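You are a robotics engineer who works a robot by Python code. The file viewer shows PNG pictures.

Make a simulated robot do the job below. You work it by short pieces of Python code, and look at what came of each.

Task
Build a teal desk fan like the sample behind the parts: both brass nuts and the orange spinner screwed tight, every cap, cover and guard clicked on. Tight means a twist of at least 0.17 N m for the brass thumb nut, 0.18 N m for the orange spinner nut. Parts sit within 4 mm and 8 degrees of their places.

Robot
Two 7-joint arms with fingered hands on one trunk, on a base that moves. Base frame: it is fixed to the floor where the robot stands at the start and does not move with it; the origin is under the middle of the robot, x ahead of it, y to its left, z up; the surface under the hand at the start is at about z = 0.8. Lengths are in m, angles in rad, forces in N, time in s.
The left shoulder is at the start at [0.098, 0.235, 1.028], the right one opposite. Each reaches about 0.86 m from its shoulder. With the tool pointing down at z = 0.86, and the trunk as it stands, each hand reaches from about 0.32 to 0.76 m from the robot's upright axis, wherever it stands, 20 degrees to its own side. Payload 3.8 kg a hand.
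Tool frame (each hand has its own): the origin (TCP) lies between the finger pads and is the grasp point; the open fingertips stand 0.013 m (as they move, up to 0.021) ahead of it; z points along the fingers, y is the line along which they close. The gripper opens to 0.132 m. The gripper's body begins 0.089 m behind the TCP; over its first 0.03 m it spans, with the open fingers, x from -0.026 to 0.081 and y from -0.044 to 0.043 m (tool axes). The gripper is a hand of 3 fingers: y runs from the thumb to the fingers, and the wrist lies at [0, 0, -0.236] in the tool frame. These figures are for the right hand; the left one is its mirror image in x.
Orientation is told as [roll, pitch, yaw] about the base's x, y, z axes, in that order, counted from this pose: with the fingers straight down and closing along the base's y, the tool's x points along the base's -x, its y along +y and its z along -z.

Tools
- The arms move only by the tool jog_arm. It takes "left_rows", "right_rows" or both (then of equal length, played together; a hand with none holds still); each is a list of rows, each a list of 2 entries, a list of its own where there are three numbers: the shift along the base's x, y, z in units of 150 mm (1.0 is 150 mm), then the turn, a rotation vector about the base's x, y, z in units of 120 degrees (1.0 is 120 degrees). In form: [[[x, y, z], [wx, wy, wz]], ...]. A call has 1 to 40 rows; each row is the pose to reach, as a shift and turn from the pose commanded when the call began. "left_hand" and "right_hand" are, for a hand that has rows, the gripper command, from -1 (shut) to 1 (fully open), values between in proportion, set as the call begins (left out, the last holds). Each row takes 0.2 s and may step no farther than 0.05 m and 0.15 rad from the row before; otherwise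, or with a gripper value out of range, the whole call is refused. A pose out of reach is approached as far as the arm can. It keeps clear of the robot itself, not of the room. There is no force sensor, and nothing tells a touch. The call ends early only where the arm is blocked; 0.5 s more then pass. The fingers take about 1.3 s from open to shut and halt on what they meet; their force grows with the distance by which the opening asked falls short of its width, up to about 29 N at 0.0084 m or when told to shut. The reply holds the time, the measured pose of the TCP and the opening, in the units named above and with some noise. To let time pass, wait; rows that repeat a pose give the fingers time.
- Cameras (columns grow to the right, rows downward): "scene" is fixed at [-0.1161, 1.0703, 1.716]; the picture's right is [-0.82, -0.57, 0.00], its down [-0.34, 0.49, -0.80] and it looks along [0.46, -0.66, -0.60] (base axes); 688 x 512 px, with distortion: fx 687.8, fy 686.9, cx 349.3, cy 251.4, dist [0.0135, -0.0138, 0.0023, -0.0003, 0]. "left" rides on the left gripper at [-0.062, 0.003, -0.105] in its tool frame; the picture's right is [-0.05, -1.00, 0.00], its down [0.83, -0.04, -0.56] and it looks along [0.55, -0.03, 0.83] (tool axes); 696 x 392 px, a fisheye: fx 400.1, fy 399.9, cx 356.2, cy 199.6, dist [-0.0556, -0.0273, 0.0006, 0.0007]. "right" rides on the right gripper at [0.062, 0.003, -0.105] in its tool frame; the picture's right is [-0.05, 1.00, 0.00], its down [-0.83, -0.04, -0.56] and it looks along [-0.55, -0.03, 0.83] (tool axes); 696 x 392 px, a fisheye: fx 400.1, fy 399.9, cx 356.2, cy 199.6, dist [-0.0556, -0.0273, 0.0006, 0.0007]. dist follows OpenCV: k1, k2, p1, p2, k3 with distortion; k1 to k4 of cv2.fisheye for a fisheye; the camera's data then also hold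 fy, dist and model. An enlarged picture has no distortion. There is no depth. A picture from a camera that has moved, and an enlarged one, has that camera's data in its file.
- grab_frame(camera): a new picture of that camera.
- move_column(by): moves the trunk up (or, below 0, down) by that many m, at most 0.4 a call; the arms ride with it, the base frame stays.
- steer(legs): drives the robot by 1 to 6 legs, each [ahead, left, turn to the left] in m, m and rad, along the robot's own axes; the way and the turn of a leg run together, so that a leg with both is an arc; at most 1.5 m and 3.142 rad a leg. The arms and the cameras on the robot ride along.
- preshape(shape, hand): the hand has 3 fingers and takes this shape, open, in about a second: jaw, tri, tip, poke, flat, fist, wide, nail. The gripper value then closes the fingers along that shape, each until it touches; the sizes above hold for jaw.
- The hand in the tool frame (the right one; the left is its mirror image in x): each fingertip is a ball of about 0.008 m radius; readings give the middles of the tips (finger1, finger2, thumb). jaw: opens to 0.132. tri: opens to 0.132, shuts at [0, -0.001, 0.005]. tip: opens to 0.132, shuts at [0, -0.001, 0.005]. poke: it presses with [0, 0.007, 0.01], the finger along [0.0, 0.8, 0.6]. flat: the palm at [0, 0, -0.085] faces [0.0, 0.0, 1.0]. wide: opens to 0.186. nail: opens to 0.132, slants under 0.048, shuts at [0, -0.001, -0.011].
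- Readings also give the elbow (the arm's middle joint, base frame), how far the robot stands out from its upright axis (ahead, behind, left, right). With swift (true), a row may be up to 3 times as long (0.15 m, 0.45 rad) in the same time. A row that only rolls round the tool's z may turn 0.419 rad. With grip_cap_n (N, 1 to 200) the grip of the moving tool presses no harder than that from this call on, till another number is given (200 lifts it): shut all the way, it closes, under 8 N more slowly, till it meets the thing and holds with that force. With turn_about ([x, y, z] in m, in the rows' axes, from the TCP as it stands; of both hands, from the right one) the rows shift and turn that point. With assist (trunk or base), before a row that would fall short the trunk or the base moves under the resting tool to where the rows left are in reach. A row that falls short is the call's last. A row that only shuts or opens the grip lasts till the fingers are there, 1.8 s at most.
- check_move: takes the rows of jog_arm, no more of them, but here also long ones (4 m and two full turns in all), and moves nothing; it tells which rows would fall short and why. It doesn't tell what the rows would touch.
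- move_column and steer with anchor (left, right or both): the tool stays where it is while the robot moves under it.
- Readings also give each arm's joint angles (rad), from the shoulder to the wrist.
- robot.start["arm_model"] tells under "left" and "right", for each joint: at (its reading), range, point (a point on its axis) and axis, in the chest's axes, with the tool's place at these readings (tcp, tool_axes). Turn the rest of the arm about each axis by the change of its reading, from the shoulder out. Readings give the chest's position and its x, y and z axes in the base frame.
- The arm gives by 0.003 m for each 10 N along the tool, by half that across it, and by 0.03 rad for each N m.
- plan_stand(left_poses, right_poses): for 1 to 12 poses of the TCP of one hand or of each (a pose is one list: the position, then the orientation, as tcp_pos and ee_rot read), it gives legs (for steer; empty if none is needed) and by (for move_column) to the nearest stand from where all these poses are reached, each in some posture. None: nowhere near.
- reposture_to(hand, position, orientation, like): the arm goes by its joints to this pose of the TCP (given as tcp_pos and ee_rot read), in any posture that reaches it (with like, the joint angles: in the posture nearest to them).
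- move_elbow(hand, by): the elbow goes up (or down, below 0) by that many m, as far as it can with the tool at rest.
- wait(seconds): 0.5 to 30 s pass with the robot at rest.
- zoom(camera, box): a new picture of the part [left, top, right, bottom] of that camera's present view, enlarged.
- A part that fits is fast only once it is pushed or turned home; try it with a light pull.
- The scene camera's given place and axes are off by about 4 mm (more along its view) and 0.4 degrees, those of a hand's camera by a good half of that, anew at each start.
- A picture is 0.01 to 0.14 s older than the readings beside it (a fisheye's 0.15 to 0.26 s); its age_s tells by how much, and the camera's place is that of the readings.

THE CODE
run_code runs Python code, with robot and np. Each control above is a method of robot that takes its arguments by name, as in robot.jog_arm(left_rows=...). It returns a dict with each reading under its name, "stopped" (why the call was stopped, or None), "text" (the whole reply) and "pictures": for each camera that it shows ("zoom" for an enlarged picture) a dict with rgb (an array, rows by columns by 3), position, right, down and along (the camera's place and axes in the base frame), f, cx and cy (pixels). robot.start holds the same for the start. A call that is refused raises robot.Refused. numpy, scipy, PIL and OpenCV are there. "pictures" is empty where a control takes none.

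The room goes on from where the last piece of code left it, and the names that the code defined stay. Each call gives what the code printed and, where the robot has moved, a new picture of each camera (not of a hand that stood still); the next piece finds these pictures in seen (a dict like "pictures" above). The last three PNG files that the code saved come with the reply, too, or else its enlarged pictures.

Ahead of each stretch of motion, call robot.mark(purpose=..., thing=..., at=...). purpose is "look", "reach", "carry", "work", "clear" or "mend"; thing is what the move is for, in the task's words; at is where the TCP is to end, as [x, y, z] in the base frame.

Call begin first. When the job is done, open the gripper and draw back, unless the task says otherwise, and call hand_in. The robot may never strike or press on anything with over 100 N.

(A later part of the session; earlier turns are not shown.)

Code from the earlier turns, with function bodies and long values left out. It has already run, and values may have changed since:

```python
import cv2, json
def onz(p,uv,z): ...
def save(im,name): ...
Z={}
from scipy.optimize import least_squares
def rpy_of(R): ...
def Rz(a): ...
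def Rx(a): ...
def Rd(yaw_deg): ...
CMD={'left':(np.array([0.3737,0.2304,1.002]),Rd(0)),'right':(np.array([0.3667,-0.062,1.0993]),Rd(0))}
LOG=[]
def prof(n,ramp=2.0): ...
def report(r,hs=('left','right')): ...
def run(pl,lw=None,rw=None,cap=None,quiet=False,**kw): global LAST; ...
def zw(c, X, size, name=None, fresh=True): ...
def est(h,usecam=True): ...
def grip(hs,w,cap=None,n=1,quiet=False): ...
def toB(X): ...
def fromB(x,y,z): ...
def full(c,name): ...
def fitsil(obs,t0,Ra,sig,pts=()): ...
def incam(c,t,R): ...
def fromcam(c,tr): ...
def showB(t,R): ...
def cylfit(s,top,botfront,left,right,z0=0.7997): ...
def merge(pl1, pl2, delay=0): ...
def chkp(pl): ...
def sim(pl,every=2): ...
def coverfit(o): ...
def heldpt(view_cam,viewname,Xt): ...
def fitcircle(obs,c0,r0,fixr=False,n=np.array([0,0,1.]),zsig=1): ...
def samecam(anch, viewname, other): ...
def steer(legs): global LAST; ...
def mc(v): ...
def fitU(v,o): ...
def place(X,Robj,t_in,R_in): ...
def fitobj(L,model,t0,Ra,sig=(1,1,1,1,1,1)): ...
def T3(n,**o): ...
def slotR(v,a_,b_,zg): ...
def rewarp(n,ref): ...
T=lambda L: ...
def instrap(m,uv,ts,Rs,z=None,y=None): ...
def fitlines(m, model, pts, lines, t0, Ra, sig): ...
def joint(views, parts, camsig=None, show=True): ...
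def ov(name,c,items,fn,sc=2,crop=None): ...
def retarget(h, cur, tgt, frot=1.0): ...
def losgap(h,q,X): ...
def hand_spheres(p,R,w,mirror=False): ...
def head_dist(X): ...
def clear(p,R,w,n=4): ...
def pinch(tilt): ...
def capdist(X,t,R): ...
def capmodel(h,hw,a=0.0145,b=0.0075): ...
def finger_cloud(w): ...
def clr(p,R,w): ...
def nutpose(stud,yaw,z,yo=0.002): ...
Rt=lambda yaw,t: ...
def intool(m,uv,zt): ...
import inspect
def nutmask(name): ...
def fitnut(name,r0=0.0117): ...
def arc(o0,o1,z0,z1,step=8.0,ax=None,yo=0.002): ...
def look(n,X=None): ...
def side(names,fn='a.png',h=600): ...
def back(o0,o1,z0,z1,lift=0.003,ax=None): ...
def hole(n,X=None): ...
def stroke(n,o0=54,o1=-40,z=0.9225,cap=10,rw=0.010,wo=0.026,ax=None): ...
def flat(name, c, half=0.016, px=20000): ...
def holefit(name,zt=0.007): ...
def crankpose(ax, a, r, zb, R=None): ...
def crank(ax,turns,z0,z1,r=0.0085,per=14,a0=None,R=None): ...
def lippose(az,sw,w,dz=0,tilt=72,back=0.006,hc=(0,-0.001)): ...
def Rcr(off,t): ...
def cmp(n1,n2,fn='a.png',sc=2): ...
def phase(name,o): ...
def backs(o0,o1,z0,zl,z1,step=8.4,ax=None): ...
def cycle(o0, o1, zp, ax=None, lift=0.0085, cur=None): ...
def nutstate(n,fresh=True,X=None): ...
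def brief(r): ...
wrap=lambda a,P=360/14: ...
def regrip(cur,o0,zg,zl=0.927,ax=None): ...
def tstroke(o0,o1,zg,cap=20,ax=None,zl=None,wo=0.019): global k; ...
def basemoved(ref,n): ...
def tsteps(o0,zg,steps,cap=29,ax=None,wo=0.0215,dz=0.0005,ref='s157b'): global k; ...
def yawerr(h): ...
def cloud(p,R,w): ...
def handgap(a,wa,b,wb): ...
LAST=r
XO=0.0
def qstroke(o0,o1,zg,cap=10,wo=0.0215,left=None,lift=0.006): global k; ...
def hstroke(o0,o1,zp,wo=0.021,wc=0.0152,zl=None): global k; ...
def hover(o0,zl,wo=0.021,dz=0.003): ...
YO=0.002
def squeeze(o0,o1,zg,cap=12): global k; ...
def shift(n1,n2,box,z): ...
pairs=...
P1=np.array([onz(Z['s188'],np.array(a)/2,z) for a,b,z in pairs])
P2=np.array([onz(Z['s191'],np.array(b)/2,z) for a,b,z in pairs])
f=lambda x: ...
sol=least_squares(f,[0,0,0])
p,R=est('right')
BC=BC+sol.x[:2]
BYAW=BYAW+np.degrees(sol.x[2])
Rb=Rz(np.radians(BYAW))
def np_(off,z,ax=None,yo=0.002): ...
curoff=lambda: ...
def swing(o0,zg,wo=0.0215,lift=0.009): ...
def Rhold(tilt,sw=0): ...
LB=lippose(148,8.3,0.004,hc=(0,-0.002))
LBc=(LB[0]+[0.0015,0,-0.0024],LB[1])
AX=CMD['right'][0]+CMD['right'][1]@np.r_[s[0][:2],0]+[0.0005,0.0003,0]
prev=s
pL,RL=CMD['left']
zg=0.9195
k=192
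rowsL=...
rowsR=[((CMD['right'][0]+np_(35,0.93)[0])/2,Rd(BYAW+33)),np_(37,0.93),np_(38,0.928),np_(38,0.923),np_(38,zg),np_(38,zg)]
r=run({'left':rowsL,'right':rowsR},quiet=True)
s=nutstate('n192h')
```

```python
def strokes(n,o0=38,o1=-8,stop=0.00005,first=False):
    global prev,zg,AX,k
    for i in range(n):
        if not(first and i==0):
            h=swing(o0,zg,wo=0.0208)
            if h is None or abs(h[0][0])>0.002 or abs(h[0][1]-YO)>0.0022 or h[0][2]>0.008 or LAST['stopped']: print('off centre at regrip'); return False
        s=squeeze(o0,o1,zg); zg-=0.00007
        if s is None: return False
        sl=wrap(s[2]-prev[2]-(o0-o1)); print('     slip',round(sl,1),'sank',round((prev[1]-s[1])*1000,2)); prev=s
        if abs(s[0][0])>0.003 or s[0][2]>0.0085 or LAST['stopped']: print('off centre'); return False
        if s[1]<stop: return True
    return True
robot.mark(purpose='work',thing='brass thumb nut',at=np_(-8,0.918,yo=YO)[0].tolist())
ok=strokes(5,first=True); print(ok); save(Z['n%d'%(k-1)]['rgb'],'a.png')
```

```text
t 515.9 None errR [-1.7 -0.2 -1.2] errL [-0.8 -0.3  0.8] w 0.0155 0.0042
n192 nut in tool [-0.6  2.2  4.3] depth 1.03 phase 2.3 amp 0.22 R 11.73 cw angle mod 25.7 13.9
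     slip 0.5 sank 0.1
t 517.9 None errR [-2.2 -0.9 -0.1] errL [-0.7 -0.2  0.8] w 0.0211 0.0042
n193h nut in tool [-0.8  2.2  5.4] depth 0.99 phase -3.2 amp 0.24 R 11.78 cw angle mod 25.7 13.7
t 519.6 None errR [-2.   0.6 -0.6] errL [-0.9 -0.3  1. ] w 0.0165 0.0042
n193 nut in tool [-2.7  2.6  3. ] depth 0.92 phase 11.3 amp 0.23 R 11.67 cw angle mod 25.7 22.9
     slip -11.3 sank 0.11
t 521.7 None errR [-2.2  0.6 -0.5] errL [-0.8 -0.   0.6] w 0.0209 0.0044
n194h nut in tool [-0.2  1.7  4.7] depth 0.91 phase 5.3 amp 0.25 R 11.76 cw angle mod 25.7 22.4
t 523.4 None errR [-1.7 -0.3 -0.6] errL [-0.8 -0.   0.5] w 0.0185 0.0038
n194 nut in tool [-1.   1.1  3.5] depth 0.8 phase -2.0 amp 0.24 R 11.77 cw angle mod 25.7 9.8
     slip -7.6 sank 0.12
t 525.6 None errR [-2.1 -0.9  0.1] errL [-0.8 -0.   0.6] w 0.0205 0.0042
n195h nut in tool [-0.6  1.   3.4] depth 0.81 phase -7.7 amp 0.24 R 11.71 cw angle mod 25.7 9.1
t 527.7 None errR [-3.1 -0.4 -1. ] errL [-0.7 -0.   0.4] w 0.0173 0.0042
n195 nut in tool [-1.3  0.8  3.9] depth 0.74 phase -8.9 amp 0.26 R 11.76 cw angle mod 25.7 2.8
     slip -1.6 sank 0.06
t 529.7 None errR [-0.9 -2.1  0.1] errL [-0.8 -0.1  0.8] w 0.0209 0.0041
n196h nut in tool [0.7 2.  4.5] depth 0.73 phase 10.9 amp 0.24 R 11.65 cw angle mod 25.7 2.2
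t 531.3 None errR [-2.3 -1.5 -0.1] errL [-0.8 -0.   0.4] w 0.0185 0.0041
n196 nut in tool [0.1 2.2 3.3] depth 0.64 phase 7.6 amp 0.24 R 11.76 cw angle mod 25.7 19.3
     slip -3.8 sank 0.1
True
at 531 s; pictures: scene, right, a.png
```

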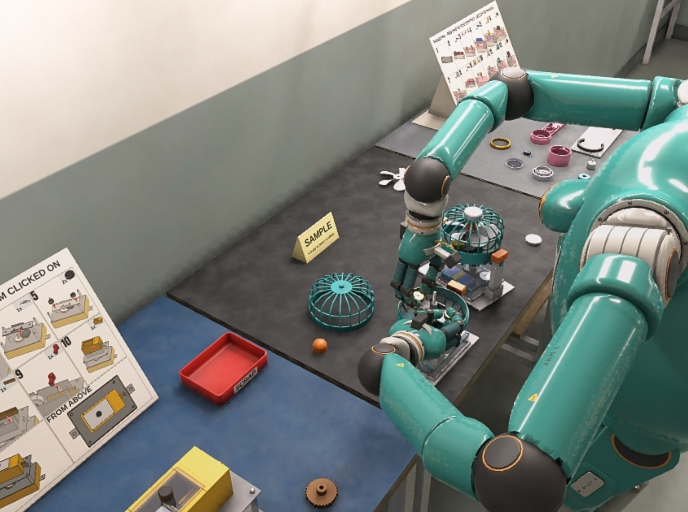

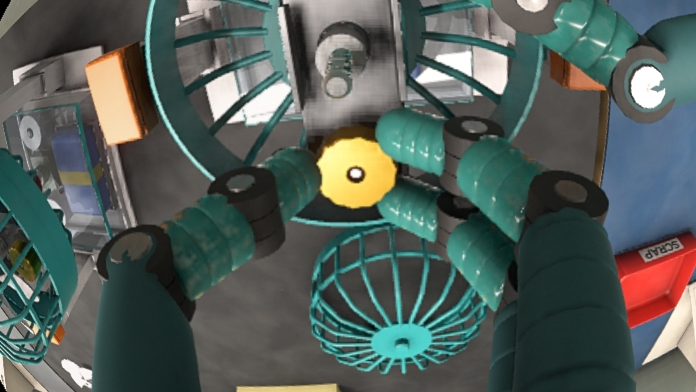

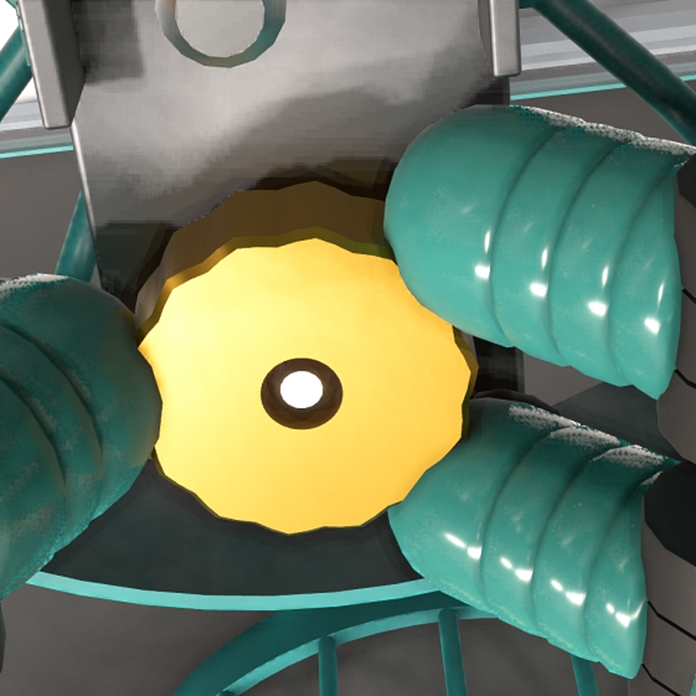

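```python
zg=0.9196; ok=strokes(7,stop=0.00003); print(ok); save(Z['n%d'%(k-1)]['rgb'],'a.png')
```

```text
t 533.1 None errR [-3.  -1.5  1.2] errL [-0.7 -0.   0.6] w 0.0218 0.0041
n197h nut in tool [0.3 1.5 5.4] depth 0.64 phase 1.7 amp 0.24 R 11.76 cw angle mod 25.7 18.7
t 534.8 None errR [-3.1 -1.  -1.2] errL [-0.9  0.1  0.5] w 0.018 0.0039
n197 nut in tool [-2.2  1.9  4.3] depth 0.57 phase -7.9 amp 0.27 R 11.73 cw angle mod 25.7 3.7
     slip -10.2 sank 0.07
t 536.8 None errR [-3.3 -0.7 -0.5] errL [-0.9 -0.1  0.6] w 0.0202 0.0047
n198h nut in tool [-0.8  1.2  4.6] depth 0.55 phase 12.0 amp 0.24 R 11.78 cw angle mod 25.7 3.2
t 538.5 None errR [-2.7 -1.4 -0.3] errL [-1.  -0.   0.6] w 0.018 0.0039
n198 nut in tool [-2.8  1.   4. ] depth 0.48 phase 3.5 amp 0.22 R 11.81 cw angle mod 25.7 14.9
     slip -9.1 sank 0.09
t 540.6 None errR [-2.5  1.   0.8] errL [-0.8 -0.   0.6] w 0.0203 0.0038
n199h nut in tool [0.9 1.  4.1] depth 0.48 phase -2.7 amp 0.24 R 11.68 cw angle mod 25.7 14.2
t 542.7 None errR [-0.9 -0.3 -0.2] errL [-0.9 -0.1  0.7] w 0.0164 0.0039
n199 nut in tool [-0.4  0.3  4.7] depth 0.41 phase -6.8 amp 0.24 R 11.74 cw angle mod 25.7 4.8
     slip -4.7 sank 0.07
t 544.8 None errR [-4.1  0.   0.5] errL [-0.8 -0.1  0.5] w 0.0208 0.0044
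n200h nut in tool [-0.   0.9  5. ] depth 0.4 phase -12.5 amp 0.24 R 11.77 cw angle mod 25.7 4.5
t 546.8 None errR [-2.3 -0.3 -0.6] errL [-0.7 -0.1  0.6] w 0.0165 0.0041
n200 nut in tool [-0.5  0.4  4.7] depth 0.31 phase 12.0 amp 0.22 R 11.76 cw angle mod 25.7 23.5
     slip -1.6 sank 0.09
t 548.9 None errR [-1.8 -0.2 -1. ] errL [-0.8 -0.1  0.7] w 0.0213 0.0042
n201h nut in tool [0.4 1.2 4.1] depth 0.3 phase 5.9 amp 0.24 R 11.7 cw angle mod 25.7 23.0
t 550.5 None errR [-2.2 -0.5  0.2] errL [-0.7 -0.1  0.6] w 0.0172 0.0042
n201 nut in tool [-0.5  1.1  4.5] depth 0.2 phase 3.2 amp 0.23 R 11.79 cw angle mod 25.7 14.8
     slip -3.3 sank 0.11
t 552.4 None errR [-1.8 -0.9 -0.6] errL [-0.7 -0.1  0.6] w 0.0202 0.0042
n202h nut in tool [-0.2  0.7  4.9] depth 0.23 phase -2.4 amp 0.24 R 11.77 cw angle mod 25.7 14.6
t 554.7 None errR [-1.  -0.8  1.2] errL [-0.9 -0.   0.6] w 0.0151 0.0039
n202 nut in tool [-0.6  0.4  4.7] depth 0.12 phase -2.8 amp 0.25 R 11.76 cw angle mod 25.7 8.8
     slip -0.5 sank 0.08
t 556.8 None errR [-0.  -0.8 -0.2] errL [-0.9 -0.   0.8] w 0.0202 0.0044
n203h nut in tool [0.1 1.  5.2] depth 0.15 phase -8.4 amp 0.23 R 11.74 cw angle mod 25.7 8.6
t 558.6 None errR [-1.6 -1.4 -1.2] errL [-0.8  0.1  0.4] w 0.0172 0.0044
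n203 nut in tool [-1.   0.8  3.6] depth -0.01 phase -11.5 amp 0.24 R 11.72 cw angle mod 25.7 0.2
     slip -3.2 sank 0.13
True
at 559 s; pictures: scene, a.png
```

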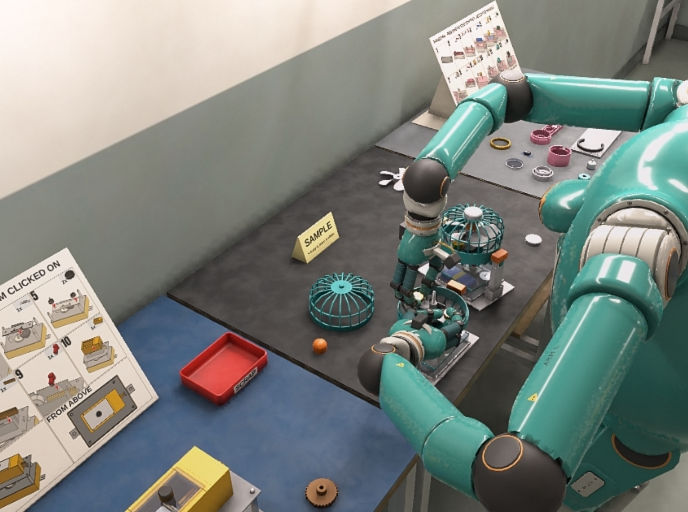

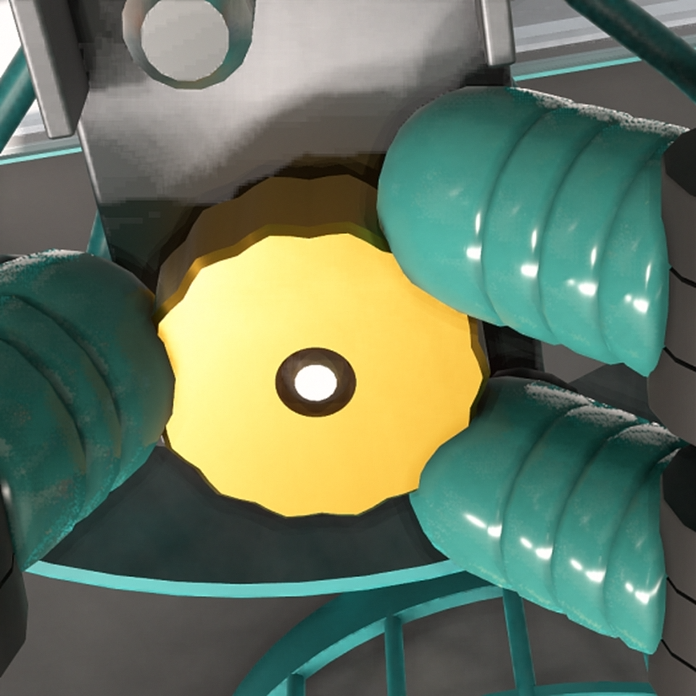

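```python
AX=AX+[0.0002,-0.0009,0]; CORN=fromB(-0.057,-0.087,0.804); zw('scene',CORN,0.10,'c0')
def basemoved(n='c1'):
    zw('scene',CORN,0.10,n); a=cv2.cvtColor(Z['c0']['rgb'],cv2.COLOR_RGB2GRAY)[205:305,270:400]; b=cv2.cvtColor(Z[n]['rgb'],cv2.COLOR_RGB2GRAY)[125:385,190:480]
    _,mv,_,loc=cv2.minMaxLoc(cv2.matchTemplate(b,a,cv2.TM_CCOEFF_NORMED)); d=(np.array(loc)-80)/6.9; print('   corner moved mm',np.round(d,1),round(mv,2)); return np.linalg.norm(d)
def tight(o0,steps,zg,cap=29,lagmax=0.0105):
    global k
    a=swing(o0,zg,wo=0.0208); k+=1
    if a is None or abs(a[0][0]-XO)>0.002 or a[0][2]>0.008: print('off centre'); return False
    o=o0
    for i,st in enumerate(steps):
        r=run({'right':([np_(o0,zg,yo=YO)] if i==0 else [])+arc(o,o-st,zg,zg-0.0002,step=7,yo=YO)},rw=0.0,cap=cap,quiet=True); o-=st; zg-=0.0002
        brief(r); b=nutstate('n%d'%k); k+=1; lag=yawerr('right'); bm=basemoved()
        if b is None or r['stopped']: return False
        t=wrap(b[2]-a[2]-st*0.6)+st*0.6; print('   step',st,'nut turned',round(t,1),'lag',round(lag,4)); a=b
        if bm>3 or abs(b[0][0])>0.0035 or lag>lagmax or (i and t<0.35*st): return False
    return True
XO=0.0005
ok=tight(38,[23,23],0.9190,cap=22)
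if ok: ok=tight(38,[16,15,15],0.9188)
print(ok); side(['n%d'%(k-1),'c1'],'a.png',h=696)
```

```text
t 560.7 None errR [-2.7 -1.7  0.4] errL [-0.8 -0.1  0.7] w 0.0219 0.0043
n204h nut in tool [-0.8  1.7  4.5] depth 0.08 phase 8.2 amp 0.24 R 11.72 cw angle mod 25.7 25.2
t 562.4 None errR [-3.1 -1.2 -0.6] errL [-1.  -0.2  0.7] w 0.0184 0.0047
n205 nut in tool [-1.2  2.4  3.4] depth -0.0 phase 4.4 amp 0.24 R 11.69 cw angle mod 25.7 18.5
   corner moved mm [-0.1  0. ] 1.0
   step 23 nut turned 19.0 lag 0.0023
t 563.9 None errR [-2.7 -0.9 -0.9] errL [-1.  -0.1  0.7] w 0.0182 0.0047
n206 nut in tool [-1.1  2.4  3.7] depth -0.08 phase 6.6 amp 0.22 R 11.66 cw angle mod 25.7 18.0
   corner moved mm [-0.1  0. ] 1.0
   step 23 nut turned 25.3 lag -0.0014
t 566.0 None errR [-1.9 -1.8  0.1] errL [-0.9 -0.1  0.6] w 0.0213 0.004
n207h nut in tool [-0.4  1.5  4.9] depth 0.02 phase 0.9 amp 0.24 R 11.77 cw angle mod 25.7 18.1
t 567.5 None errR [-1.5 -1.6  0.3] errL [-0.9 -0.1  0.6] w 0.0189 0.004
n208 nut in tool [-0.2  2.4  3.7] depth -0.06 phase -0.1 amp 0.27 R 11.75 cw angle mod 25.7 6.8
   corner moved mm [-0.1  0. ] 1.0
   step 16 nut turned 14.4 lag 0.0035
t 568.7 None errR [-1.4 -1.8  0.7] errL [-0.9 -0.1  0.7] w 0.0188 0.004
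n209 nut in tool [-0.3  2.3  4.1] depth -0.1 phase -0.5 amp 0.25 R 11.72 cw angle mod 25.7 21.4
   corner moved mm [-0.3  0. ] 1.0
   step 15 nut turned 14.5 lag 0.0055
t 569.9 None errR [-0.9 -1.2  0.5] errL [-0.9  0.1  0.8] w 0.0188 0.0044
n210 nut in tool [-0.5  2.2  3.9] depth -0.16 phase -0.4 amp 0.25 R 11.73 cw angle mod 25.7 11.0
   corner moved mm [-0.3  0. ] 1.0
   step 15 nut turned 15.4 lag -0.0001
True
at 570 s; pictures: scene, a.png
```

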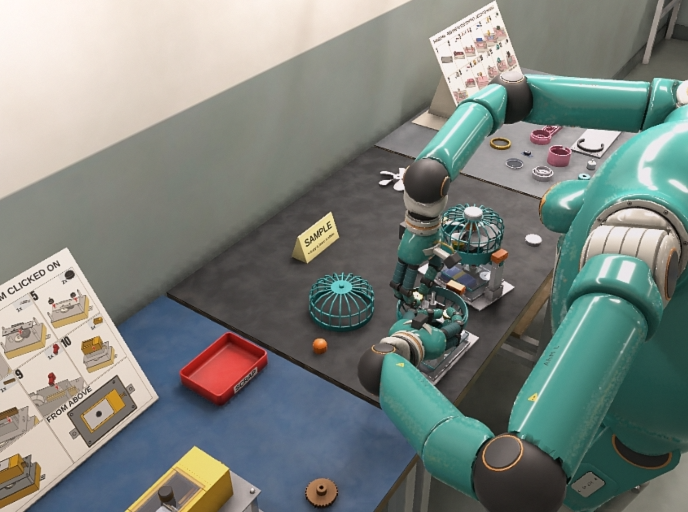

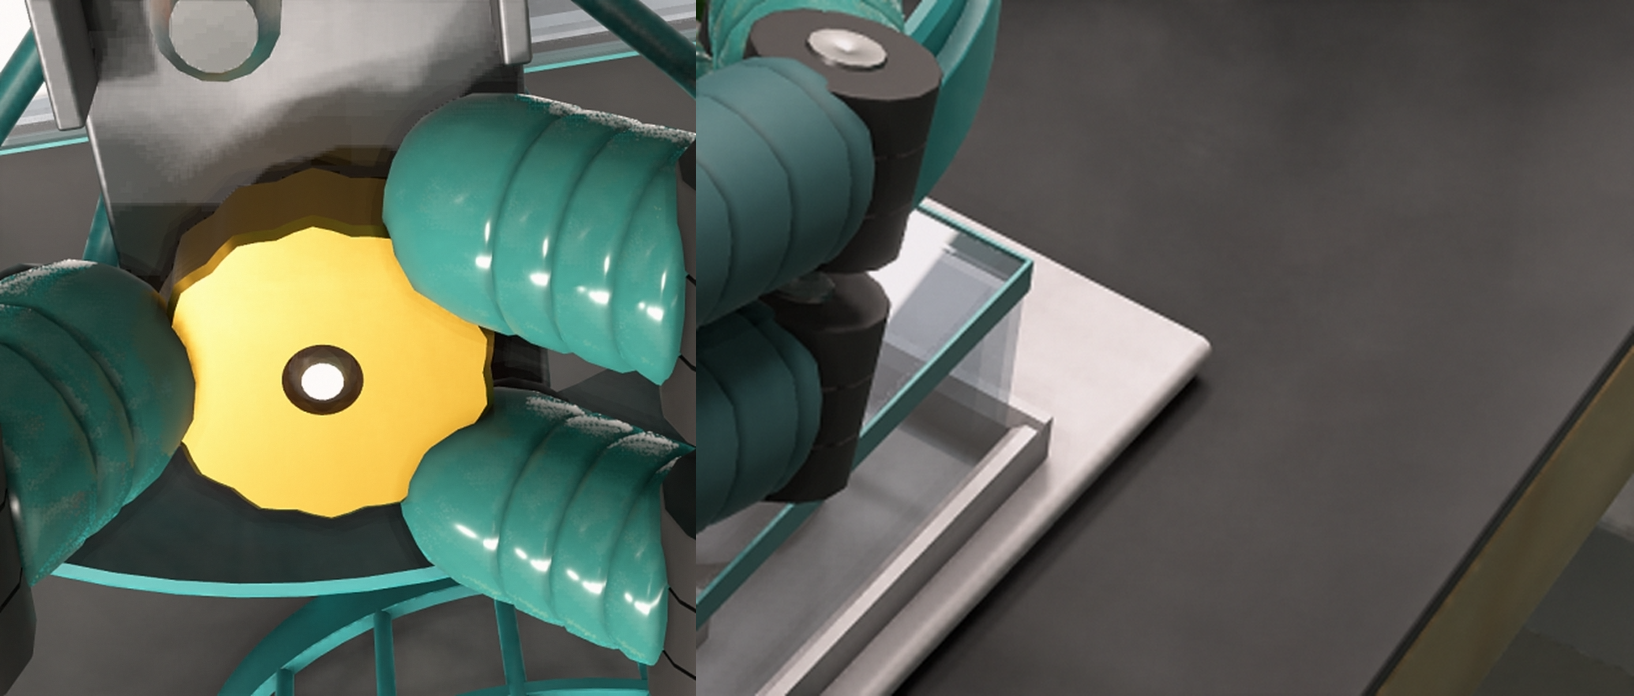

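```python
ok=tight(38,[16,15,15],0.9188); print(ok); side(['n%d'%(k-1),'c1'],'a.png',h=696); report(LAST,['right'])
```

```text
t 571.9 None errR [-2.4  0.9  0.4] errL [-0.8 -0.   0.7] w 0.0215 0.0041
n211h nut in tool [-0.6  1.4  4.4] depth -0.07 phase -7.6 amp 0.24 R 11.73 cw angle mod 25.7 9.3
t 573.4 None errR [-3.3 -1.7  0.3] errL [-0.9  0.1  0.8] w 0.0177 0.0042
n212 nut in tool [-1.3  0.7  2.7] depth -0.1 phase 4.7 amp 0.23 R 11.66 cw angle mod 25.7 11.9
   corner moved mm [-0.1  0. ] 1.0
   step 16 nut turned 2.6 lag -0.0005
t 574.5 None errR [-4.4 -1.  -0.7] errL [-0.8  0.1  1.1] w 0.0168 0.0038
n213 nut in tool [-3.5  0.7  3.3] depth -0.11 phase -6.2 amp 0.25 R 11.7 cw angle mod 25.7 15.6
   corner moved mm [-0.4 -0.1] 1.0
   step 15 nut turned 3.7 lag 0.0037
False
t 574.5 stopped None
  right [0.3215 0.2243 0.9177] err mm [-4.4 -1.  -0.7] rpy [0.2 0.1 3.9] rerr [0.004 0.001 0.005] w 0.0168 elbow [0.3211, -0.0697, 1.1874]
     q [1.782, 0.119, -1.391, 1.422, 1.581, -1.449, 0.021] tips [[0.012, 0.0097, 0.0032], [-0.0121, 0.0161, 0.0053], [0.0003, -0.0168, 0.0034]]
at 575 s; pictures: scene, right, a.png
```

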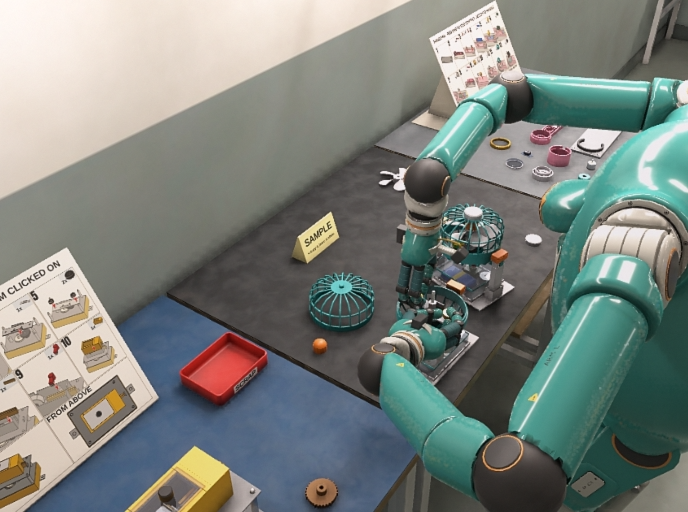

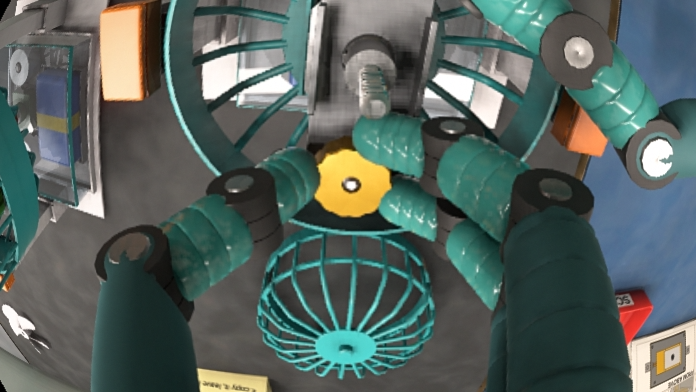

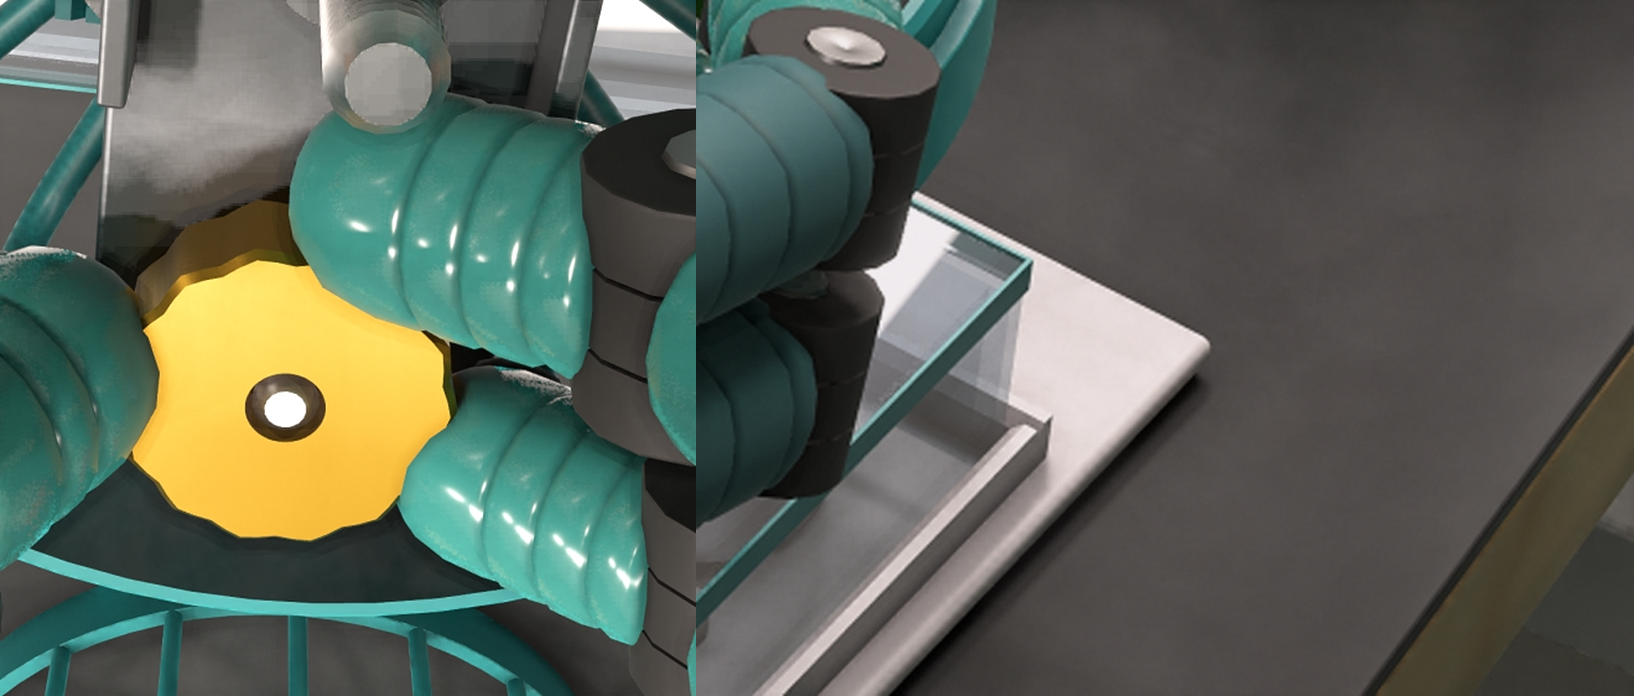

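```python
q7=LAST['right_joint angles'][6]; r=grip(['right'],0.0208,quiet=True); print('spring back',r['right_joint angles'][6]-q7, yawerr('right'))
XO=0.0022
def tight(o0,steps,zg,cap=29,lagmax=0.0105):
    global k
    a=swing(o0,zg,wo=0.0208); k+=1
    if a is None or abs(a[0][0]-0.001)>0.0018 or a[0][2]>0.008: print('off centre'); return False
    o=o0
    for i,st in enumerate(steps):
        r=run({'right':([np_(o0,zg,yo=YO)] if i==0 else [])+arc(o,o-st,zg,zg-0.0002,step=6,yo=YO)},rw=0.0,cap=cap,quiet=True); o-=st; zg-=0.0002
        brief(r); b=nutstate('n%d'%k); k+=1; lag=yawerr('right'); bm=basemoved()
        if b is None or r['stopped']: return False
        t=wrap(b[2]-a[2]-st*0.5)+st*0.5; print('   step',st,'nut turned',round(t,1),'lag',round(lag,4)); a=b
        if bm>3 or abs(b[0][0])>0.0035 or lag>lagmax or (i and t<0.2*st): return False
    return True
ok=tight(35,[15,12,11],0.9186); print(ok); side(['n%d'%(k-1),'c1'],'a.png',h=696); report(LAST,['right'])
```

```text
spring back 0.002999999999999999 -0.0003845595349465276
t 576.9 None errR [-2.4  0.6  4.6] errL [-0.3  0.9  1.3] w 0.0182 0.0038
n214h nut in tool [ 1.8 -0.7  9.1] depth -0.09 phase -6.9 amp 0.22 R 11.89 cw angle mod 25.7 12.9
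off centre
False
Traceback (most recent call last):
  File "code310", line 15, in <module>
    ok=tight(35,[15,12,11],0.9186); print(ok); side(['n%d'%(k-1),'c1'],'a.png',h=696); report(LAST,['right'])
                                               ~~~~^^^^^^^^^^^^^^^^^^^^^^^^^^^^^^^^^^
  File "code237", line 18, in side
    save(np.hstack([cv2.resize(Z[n]['rgb'],(int(Z[n]['rgb'].shape[1]*h/Z[n]['rgb'].shape[0]),h),interpolation=cv2.INTER_CUBIC) for n in names]),fn)
                               ~^^^
KeyError: 'n214'
at 577 s; pictures: scene, right, 1617_zoom.png
```

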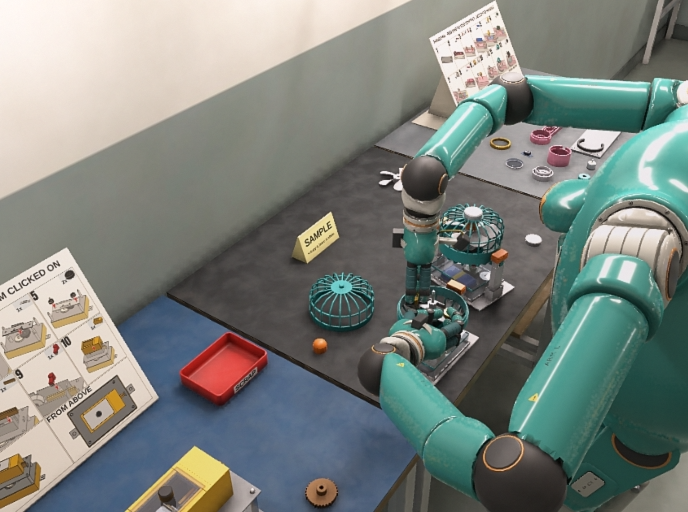

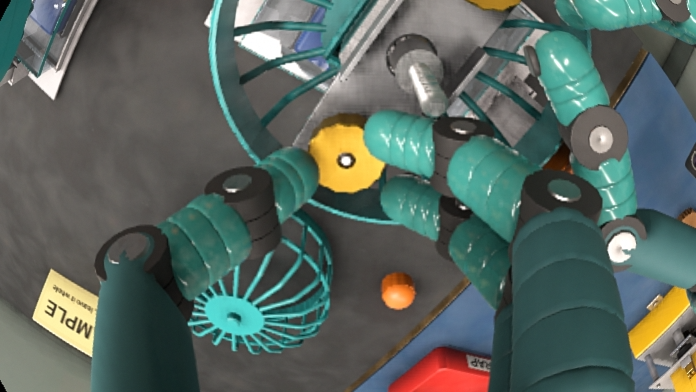

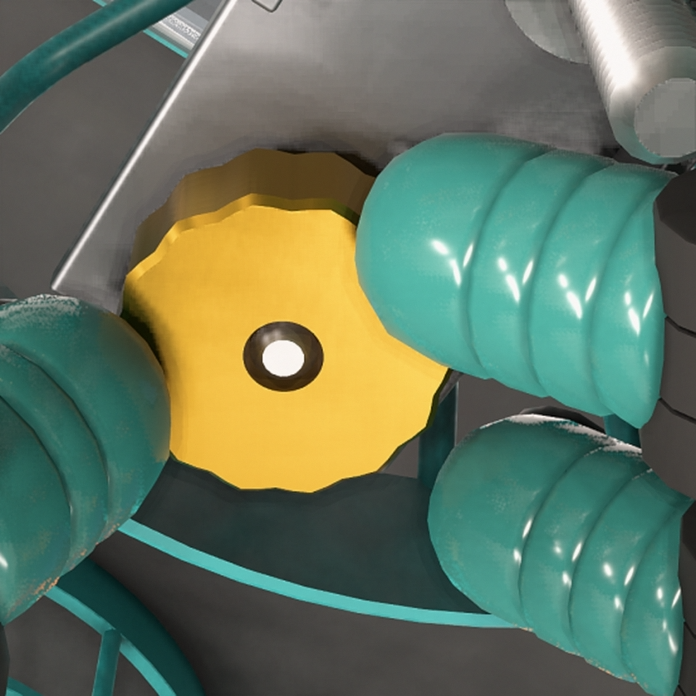

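```python
XO=0.001; AX=AX+[0.0005,-0.0006,0]
r=run({'right':[np_(35,0.9245),np_(33,0.928),np_(31,0.928),np_(31,0.928)]},rw=0.025,quiet=True); brief(r); s=nutstate('n215h')
d=s[0][:2]-[0.0008,0.0018]; print(d)
AX=AX+CMD['right'][1]@np.r_[d,0]
r=run({'right':[np_(31,0.926),np_(31,0.922),np_(31,0.919),np_(31,0.919)]},rw=0.0205,quiet=True); brief(r); s=nutstate('n216h'); print(r['right_fingertips'])
side(['n215h','n216h'],'a.png',h=696)
```

```text
t 578.1 None errR [-2.5 -1.2  0.1] errL [-1.2 -1.6  1.6] w 0.0208 0.0044
n215h nut in tool [-0.1  0.9 12.6] depth -0.16 phase -10.3 amp 0.23 R 11.72 cw angle mod 25.7 13.8
[-0.0009 -0.0009]
t 579.5 None errR [-3.1 -0.1  2.4] errL [-1.2 -1.2  2.5] w 0.0199 0.0043
n216h nut in tool [-1.3 -0.1  9.5] depth -0.14 phase -10.5 amp 0.21 R 11.84 cw angle mod 25.7 13.6
[[0.0123, 0.0125, 0.0034], [-0.0117, 0.0174, 0.006], [0.0, -0.0169, 0.0022]]
at 579 s; pictures: scene, right, a.png
```

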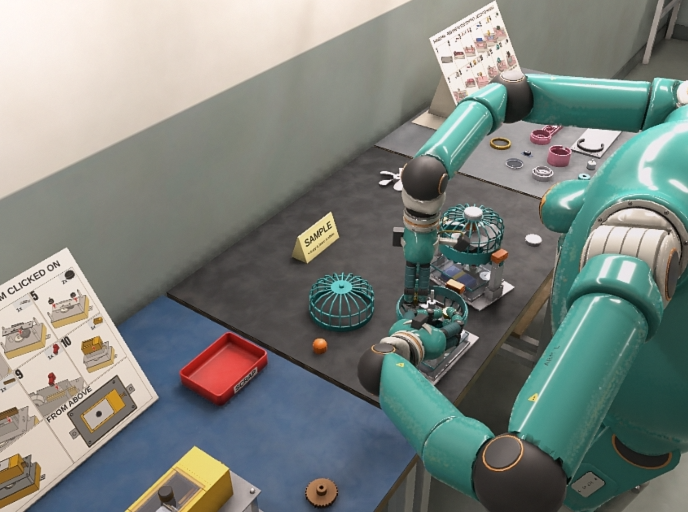

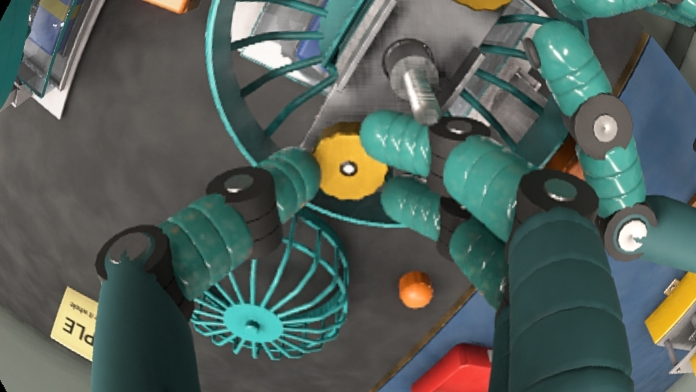

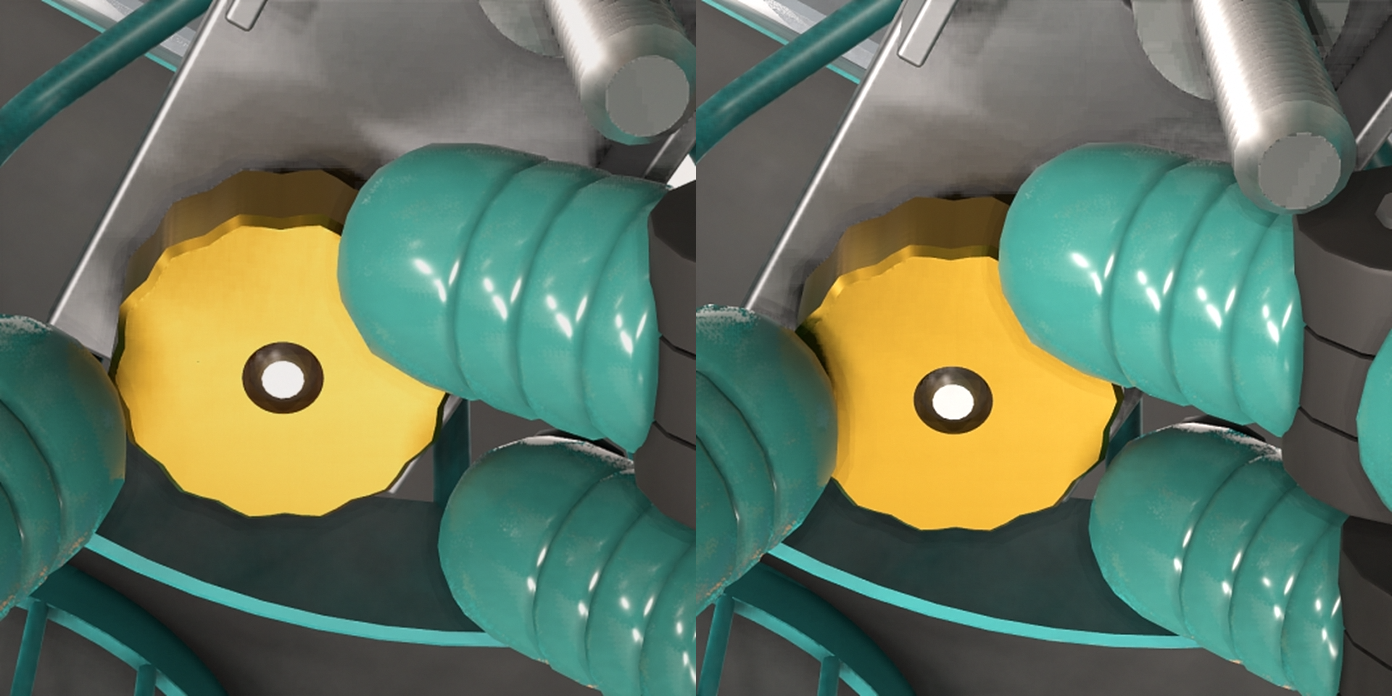

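```python
print(handgap(est('right'),0.02,est('left'),0.004))
for L,c in LOG[-6:]: print(L['t'],L['right_width'],L['right_fingertips'])
zw('scene',fromB(0.015,0.02,0.95),0.12,'s216'); full('left','l216f'); zw('right',fromB(0.01,0.03,0.95),0.06,'r216')
side(['r216','s216'],'a.png',h=696); save(cv2.resize(Z['l216f']['rgb'],None,fx=2,fy=2),'b.png')
```

```text
14.0
573.4 0.0177 [[0.012, 0.012, 0.0044], [-0.0128, 0.0148, 0.0046], [0.0003, -0.0168, 0.0034]]
574.5 0.0168 [[0.012, 0.0097, 0.0032], [-0.0121, 0.0161, 0.0053], [0.0003, -0.0168, 0.0034]]
575.4 0.0199 [[0.0123, 0.0115, 0.0025], [-0.0121, 0.0188, 0.0065], [0.0006, -0.0189, 0.0031]]
576.9 0.0182 [[0.0121, 0.0136, 0.0033], [-0.0129, 0.0169, 0.0061], [0.0, -0.0182, 0.0027]]
578.1 0.0208 [[0.0119, 0.0126, 0.0038], [-0.0121, 0.0192, 0.0058], [-0.0002, -0.0193, 0.0029]]
579.5 0.0199 [[0.0123, 0.0125, 0.0034], [-0.0117, 0.0174, 0.006], [0.0, -0.0169, 0.0022]]
at 579 s; pictures: a.png, b.png
```

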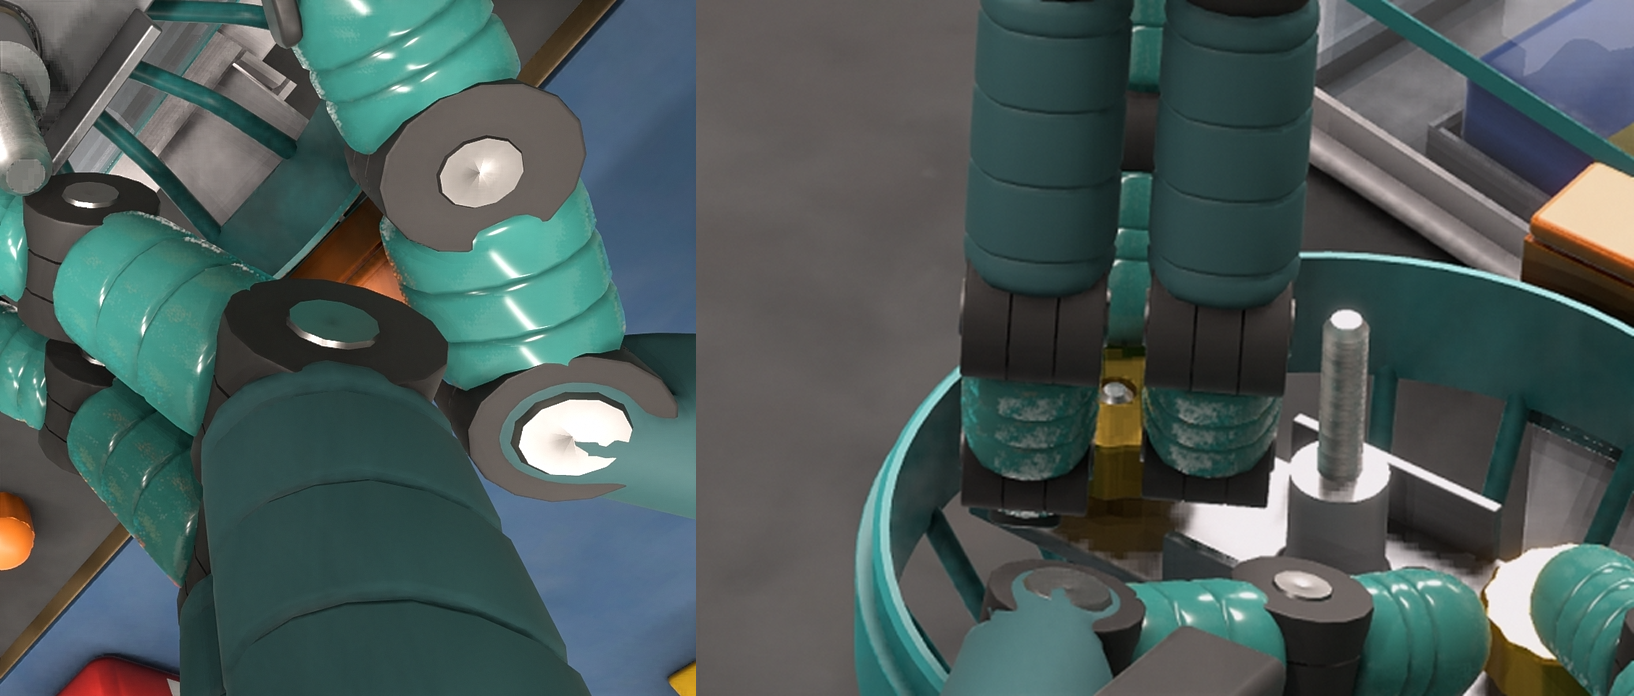

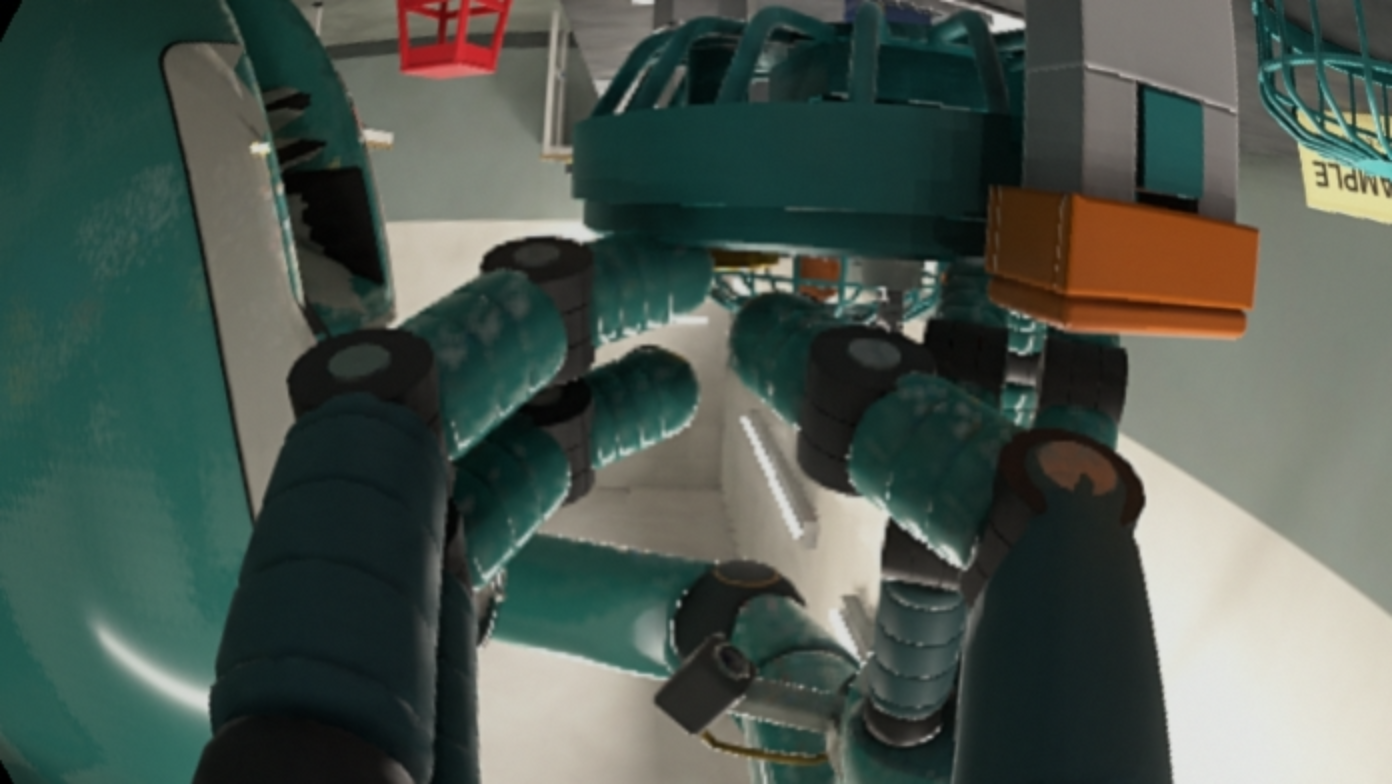

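```python
robot.mark(purpose='mend',thing='brass thumb nut',at=np_(33,0.919)[0].tolist())
r=run({'right':[np_(31,0.924),np_(32,0.929)]},quiet=True)
r=run({'right':[np_(33,0.930),np_(33,0.930),np_(33,0.929)]},rw=0.034,quiet=True); brief(r); print(r['right_fingertips']); s=nutstate('n217h')
d=s[0][:2]-[0.0008,0.002]; print(d)
if np.linalg.norm(d)>0.001: AX=AX+CMD['right'][1]@np.r_[d,0]
r=run({'right':[np_(33,0.928),np_(33,0.9255),np_(33,0.9215),np_(33,0.919),np_(33,0.919)]},rw=0.021,quiet=True); brief(r); s=nutstate('n218h'); print(r['right_fingertips'])
side(['n217h','n218h'],'a.png',h=696)
```

```text
t 581.1 None errR [-1.2 -0.1  0.6] errL [-1.2 -1.1  0.2] w 0.0351 0.0044
[[0.0117, 0.024, 0.0038], [-0.0123, 0.0248, 0.0049], [0.0006, -0.0255, 0.0042]]
n217h nut in tool [ 1.8  3.3 15.3] depth -0.06 phase -8.5 amp 0.23 R 11.79 cw angle mod 25.7 13.5
[0.001  0.0013]
t 582.6 None errR [-1.4 -0.5 -0.2] errL [-1.1 -1.   0.3] w 0.0205 0.004
n218h nut in tool [-0.1  2.2  4.6] depth -0.12 phase -8.7 amp 0.24 R 11.69 cw angle mod 25.7 13.3
[[0.0122, 0.0176, 0.0039], [-0.0117, 0.0172, 0.005], [-0.0005, -0.0178, 0.0046]]
at 583 s; pictures: scene, right, a.png
```

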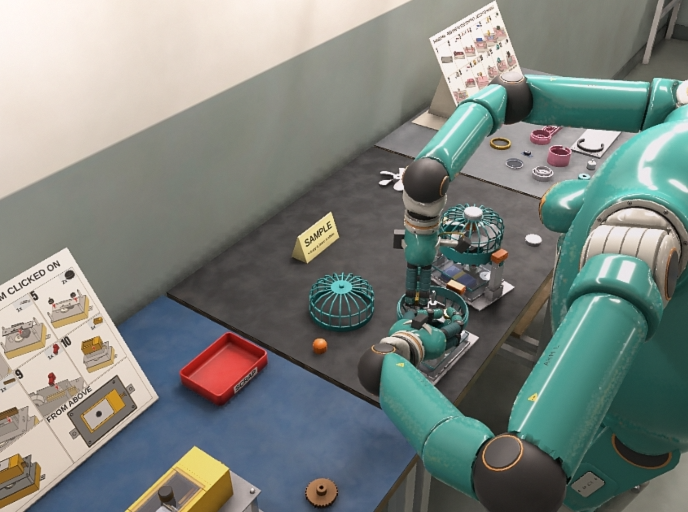

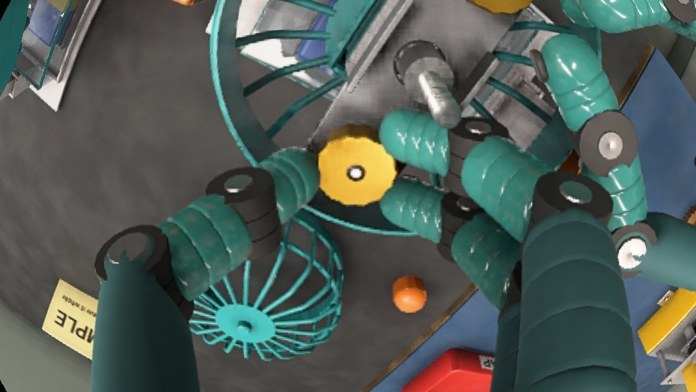

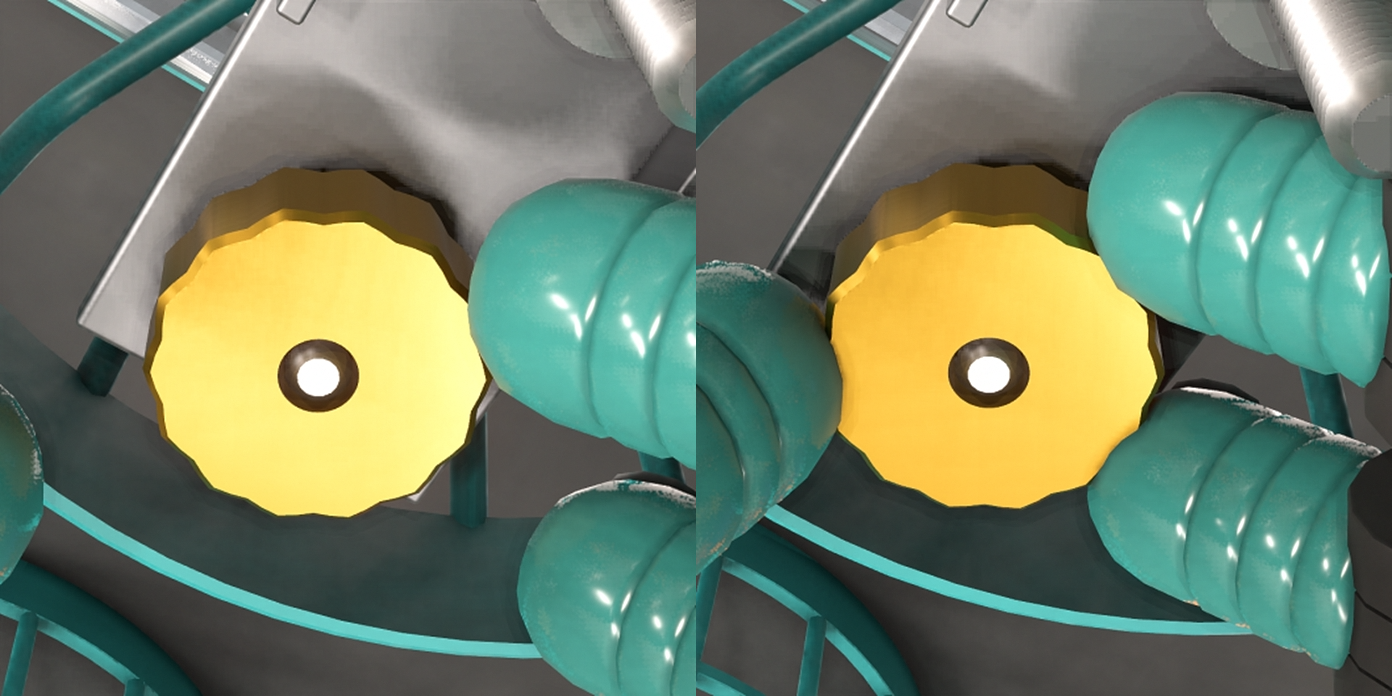

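```python
robot.mark(purpose='work',thing='brass thumb nut',at=np_(-3,0.918)[0].tolist())
def arcx(o0,o1,z0,z1,x0,x1,step=6):
    global XO
    n=int(np.ceil(abs(o1-o0)/step))+1; out=[]
    for u in prof(n,1.0)[0]:
        XO=x0+(x1-x0)*min(1,u*1.5); out.append(np_(o0+(o1-o0)*u,z0+(z1-z0)*u))
    return out
a=s; k=219; o=33; z=0.919; x=0.001
for i,(st,x1) in enumerate(((14,0.003),(11,0.0035),(11,0.0035))):
    r=run({'right':([CMD['right']] if i==0 else [])+arcx(o,o-st,z,z-0.0004,x,x1)},rw=0.0,cap=29,quiet=True); o-=st; z-=0.0004; x=x1
    brief(r); print(r['right_fingertips']); b=nutstate('n%d'%k); k+=1; lag=yawerr('right'); bm=basemoved()
    if b is None or r['stopped']: break
    t=wrap(b[2]-a[2]-st*0.5)+st*0.5; print('   step',st,'nut turned',round(t,1),'lag',round(lag,4)); a=b
    if bm>3 or abs(b[0][0])>0.003 or lag>0.0105 or (i and t<0.2*st): break
side(['n%d'%(k-1),'c1'],'a.png',h=696); report(LAST,['right'])
```

```text
t 584.1 None errR [-3.1 -2.9 -0.2] errL [-0.9 -0.7  0.5] w 0.0186 0.004
[[0.0131, 0.0138, 0.0044], [-0.0117, 0.0172, 0.005], [-0.0002, -0.0165, 0.0041]]
n219 nut in tool [-1.   2.1  4.4] depth -0.12 phase 4.6 amp 0.23 R 11.64 cw angle mod 25.7 14.5
   corner moved mm [-0.4 -0.1] 1.0
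   step 14 nut turned 1.3 lag 0.0035
t 585.2 None errR [-3.6 -2.6  0.4] errL [-1.7 -0.9  2.1] w 0.0192 0.0045
[[0.0131, 0.0138, 0.0044], [-0.0117, 0.0172, 0.005], [-0.0004, -0.0153, 0.003]]
n220 nut in tool [-1.   2.8  4.3] depth -0.13 phase -1.0 amp 0.25 R 11.67 cw angle mod 25.7 19.7
   corner moved mm [-0.4 -0.1] 1.0
   step 11 nut turned 5.2 lag 0.0073
t 586.1 None errR [-5.3 -1.1  1.3] errL [-1.5 -0.9  2.6] w 0.0189 0.0046
[[0.0121, 0.0125, 0.0035], [-0.0122, 0.0176, 0.0049], [0.0004, -0.0143, 0.0017]]
n221 nut in tool [-3.   3.   5.2] depth -0.16 phase -10.8 amp 0.23 R 11.72 cw angle mod 25.7 20.7
   corner moved mm [-0.4 -0.1] 1.0
   step 11 nut turned 1.0 lag 0.0107
t 586.1 stopped None
  right [0.3235 0.2234 0.9191] err mm [-5.3 -1.1  1.3] rpy [ 0.1  0.3 -5.8] rerr [0.003 0.005 0.011] w 0.0189 elbow [0.3171, -0.0763, 1.1901]
     q [1.78, 0.12, -1.384, 1.417, 1.585, -1.456, 0.18] tips [[0.0121, 0.0125, 0.0035], [-0.0122, 0.0176, 0.0049], [0.0004, -0.0143, 0.0017]]
at 586 s; pictures: scene, right, a.png
```

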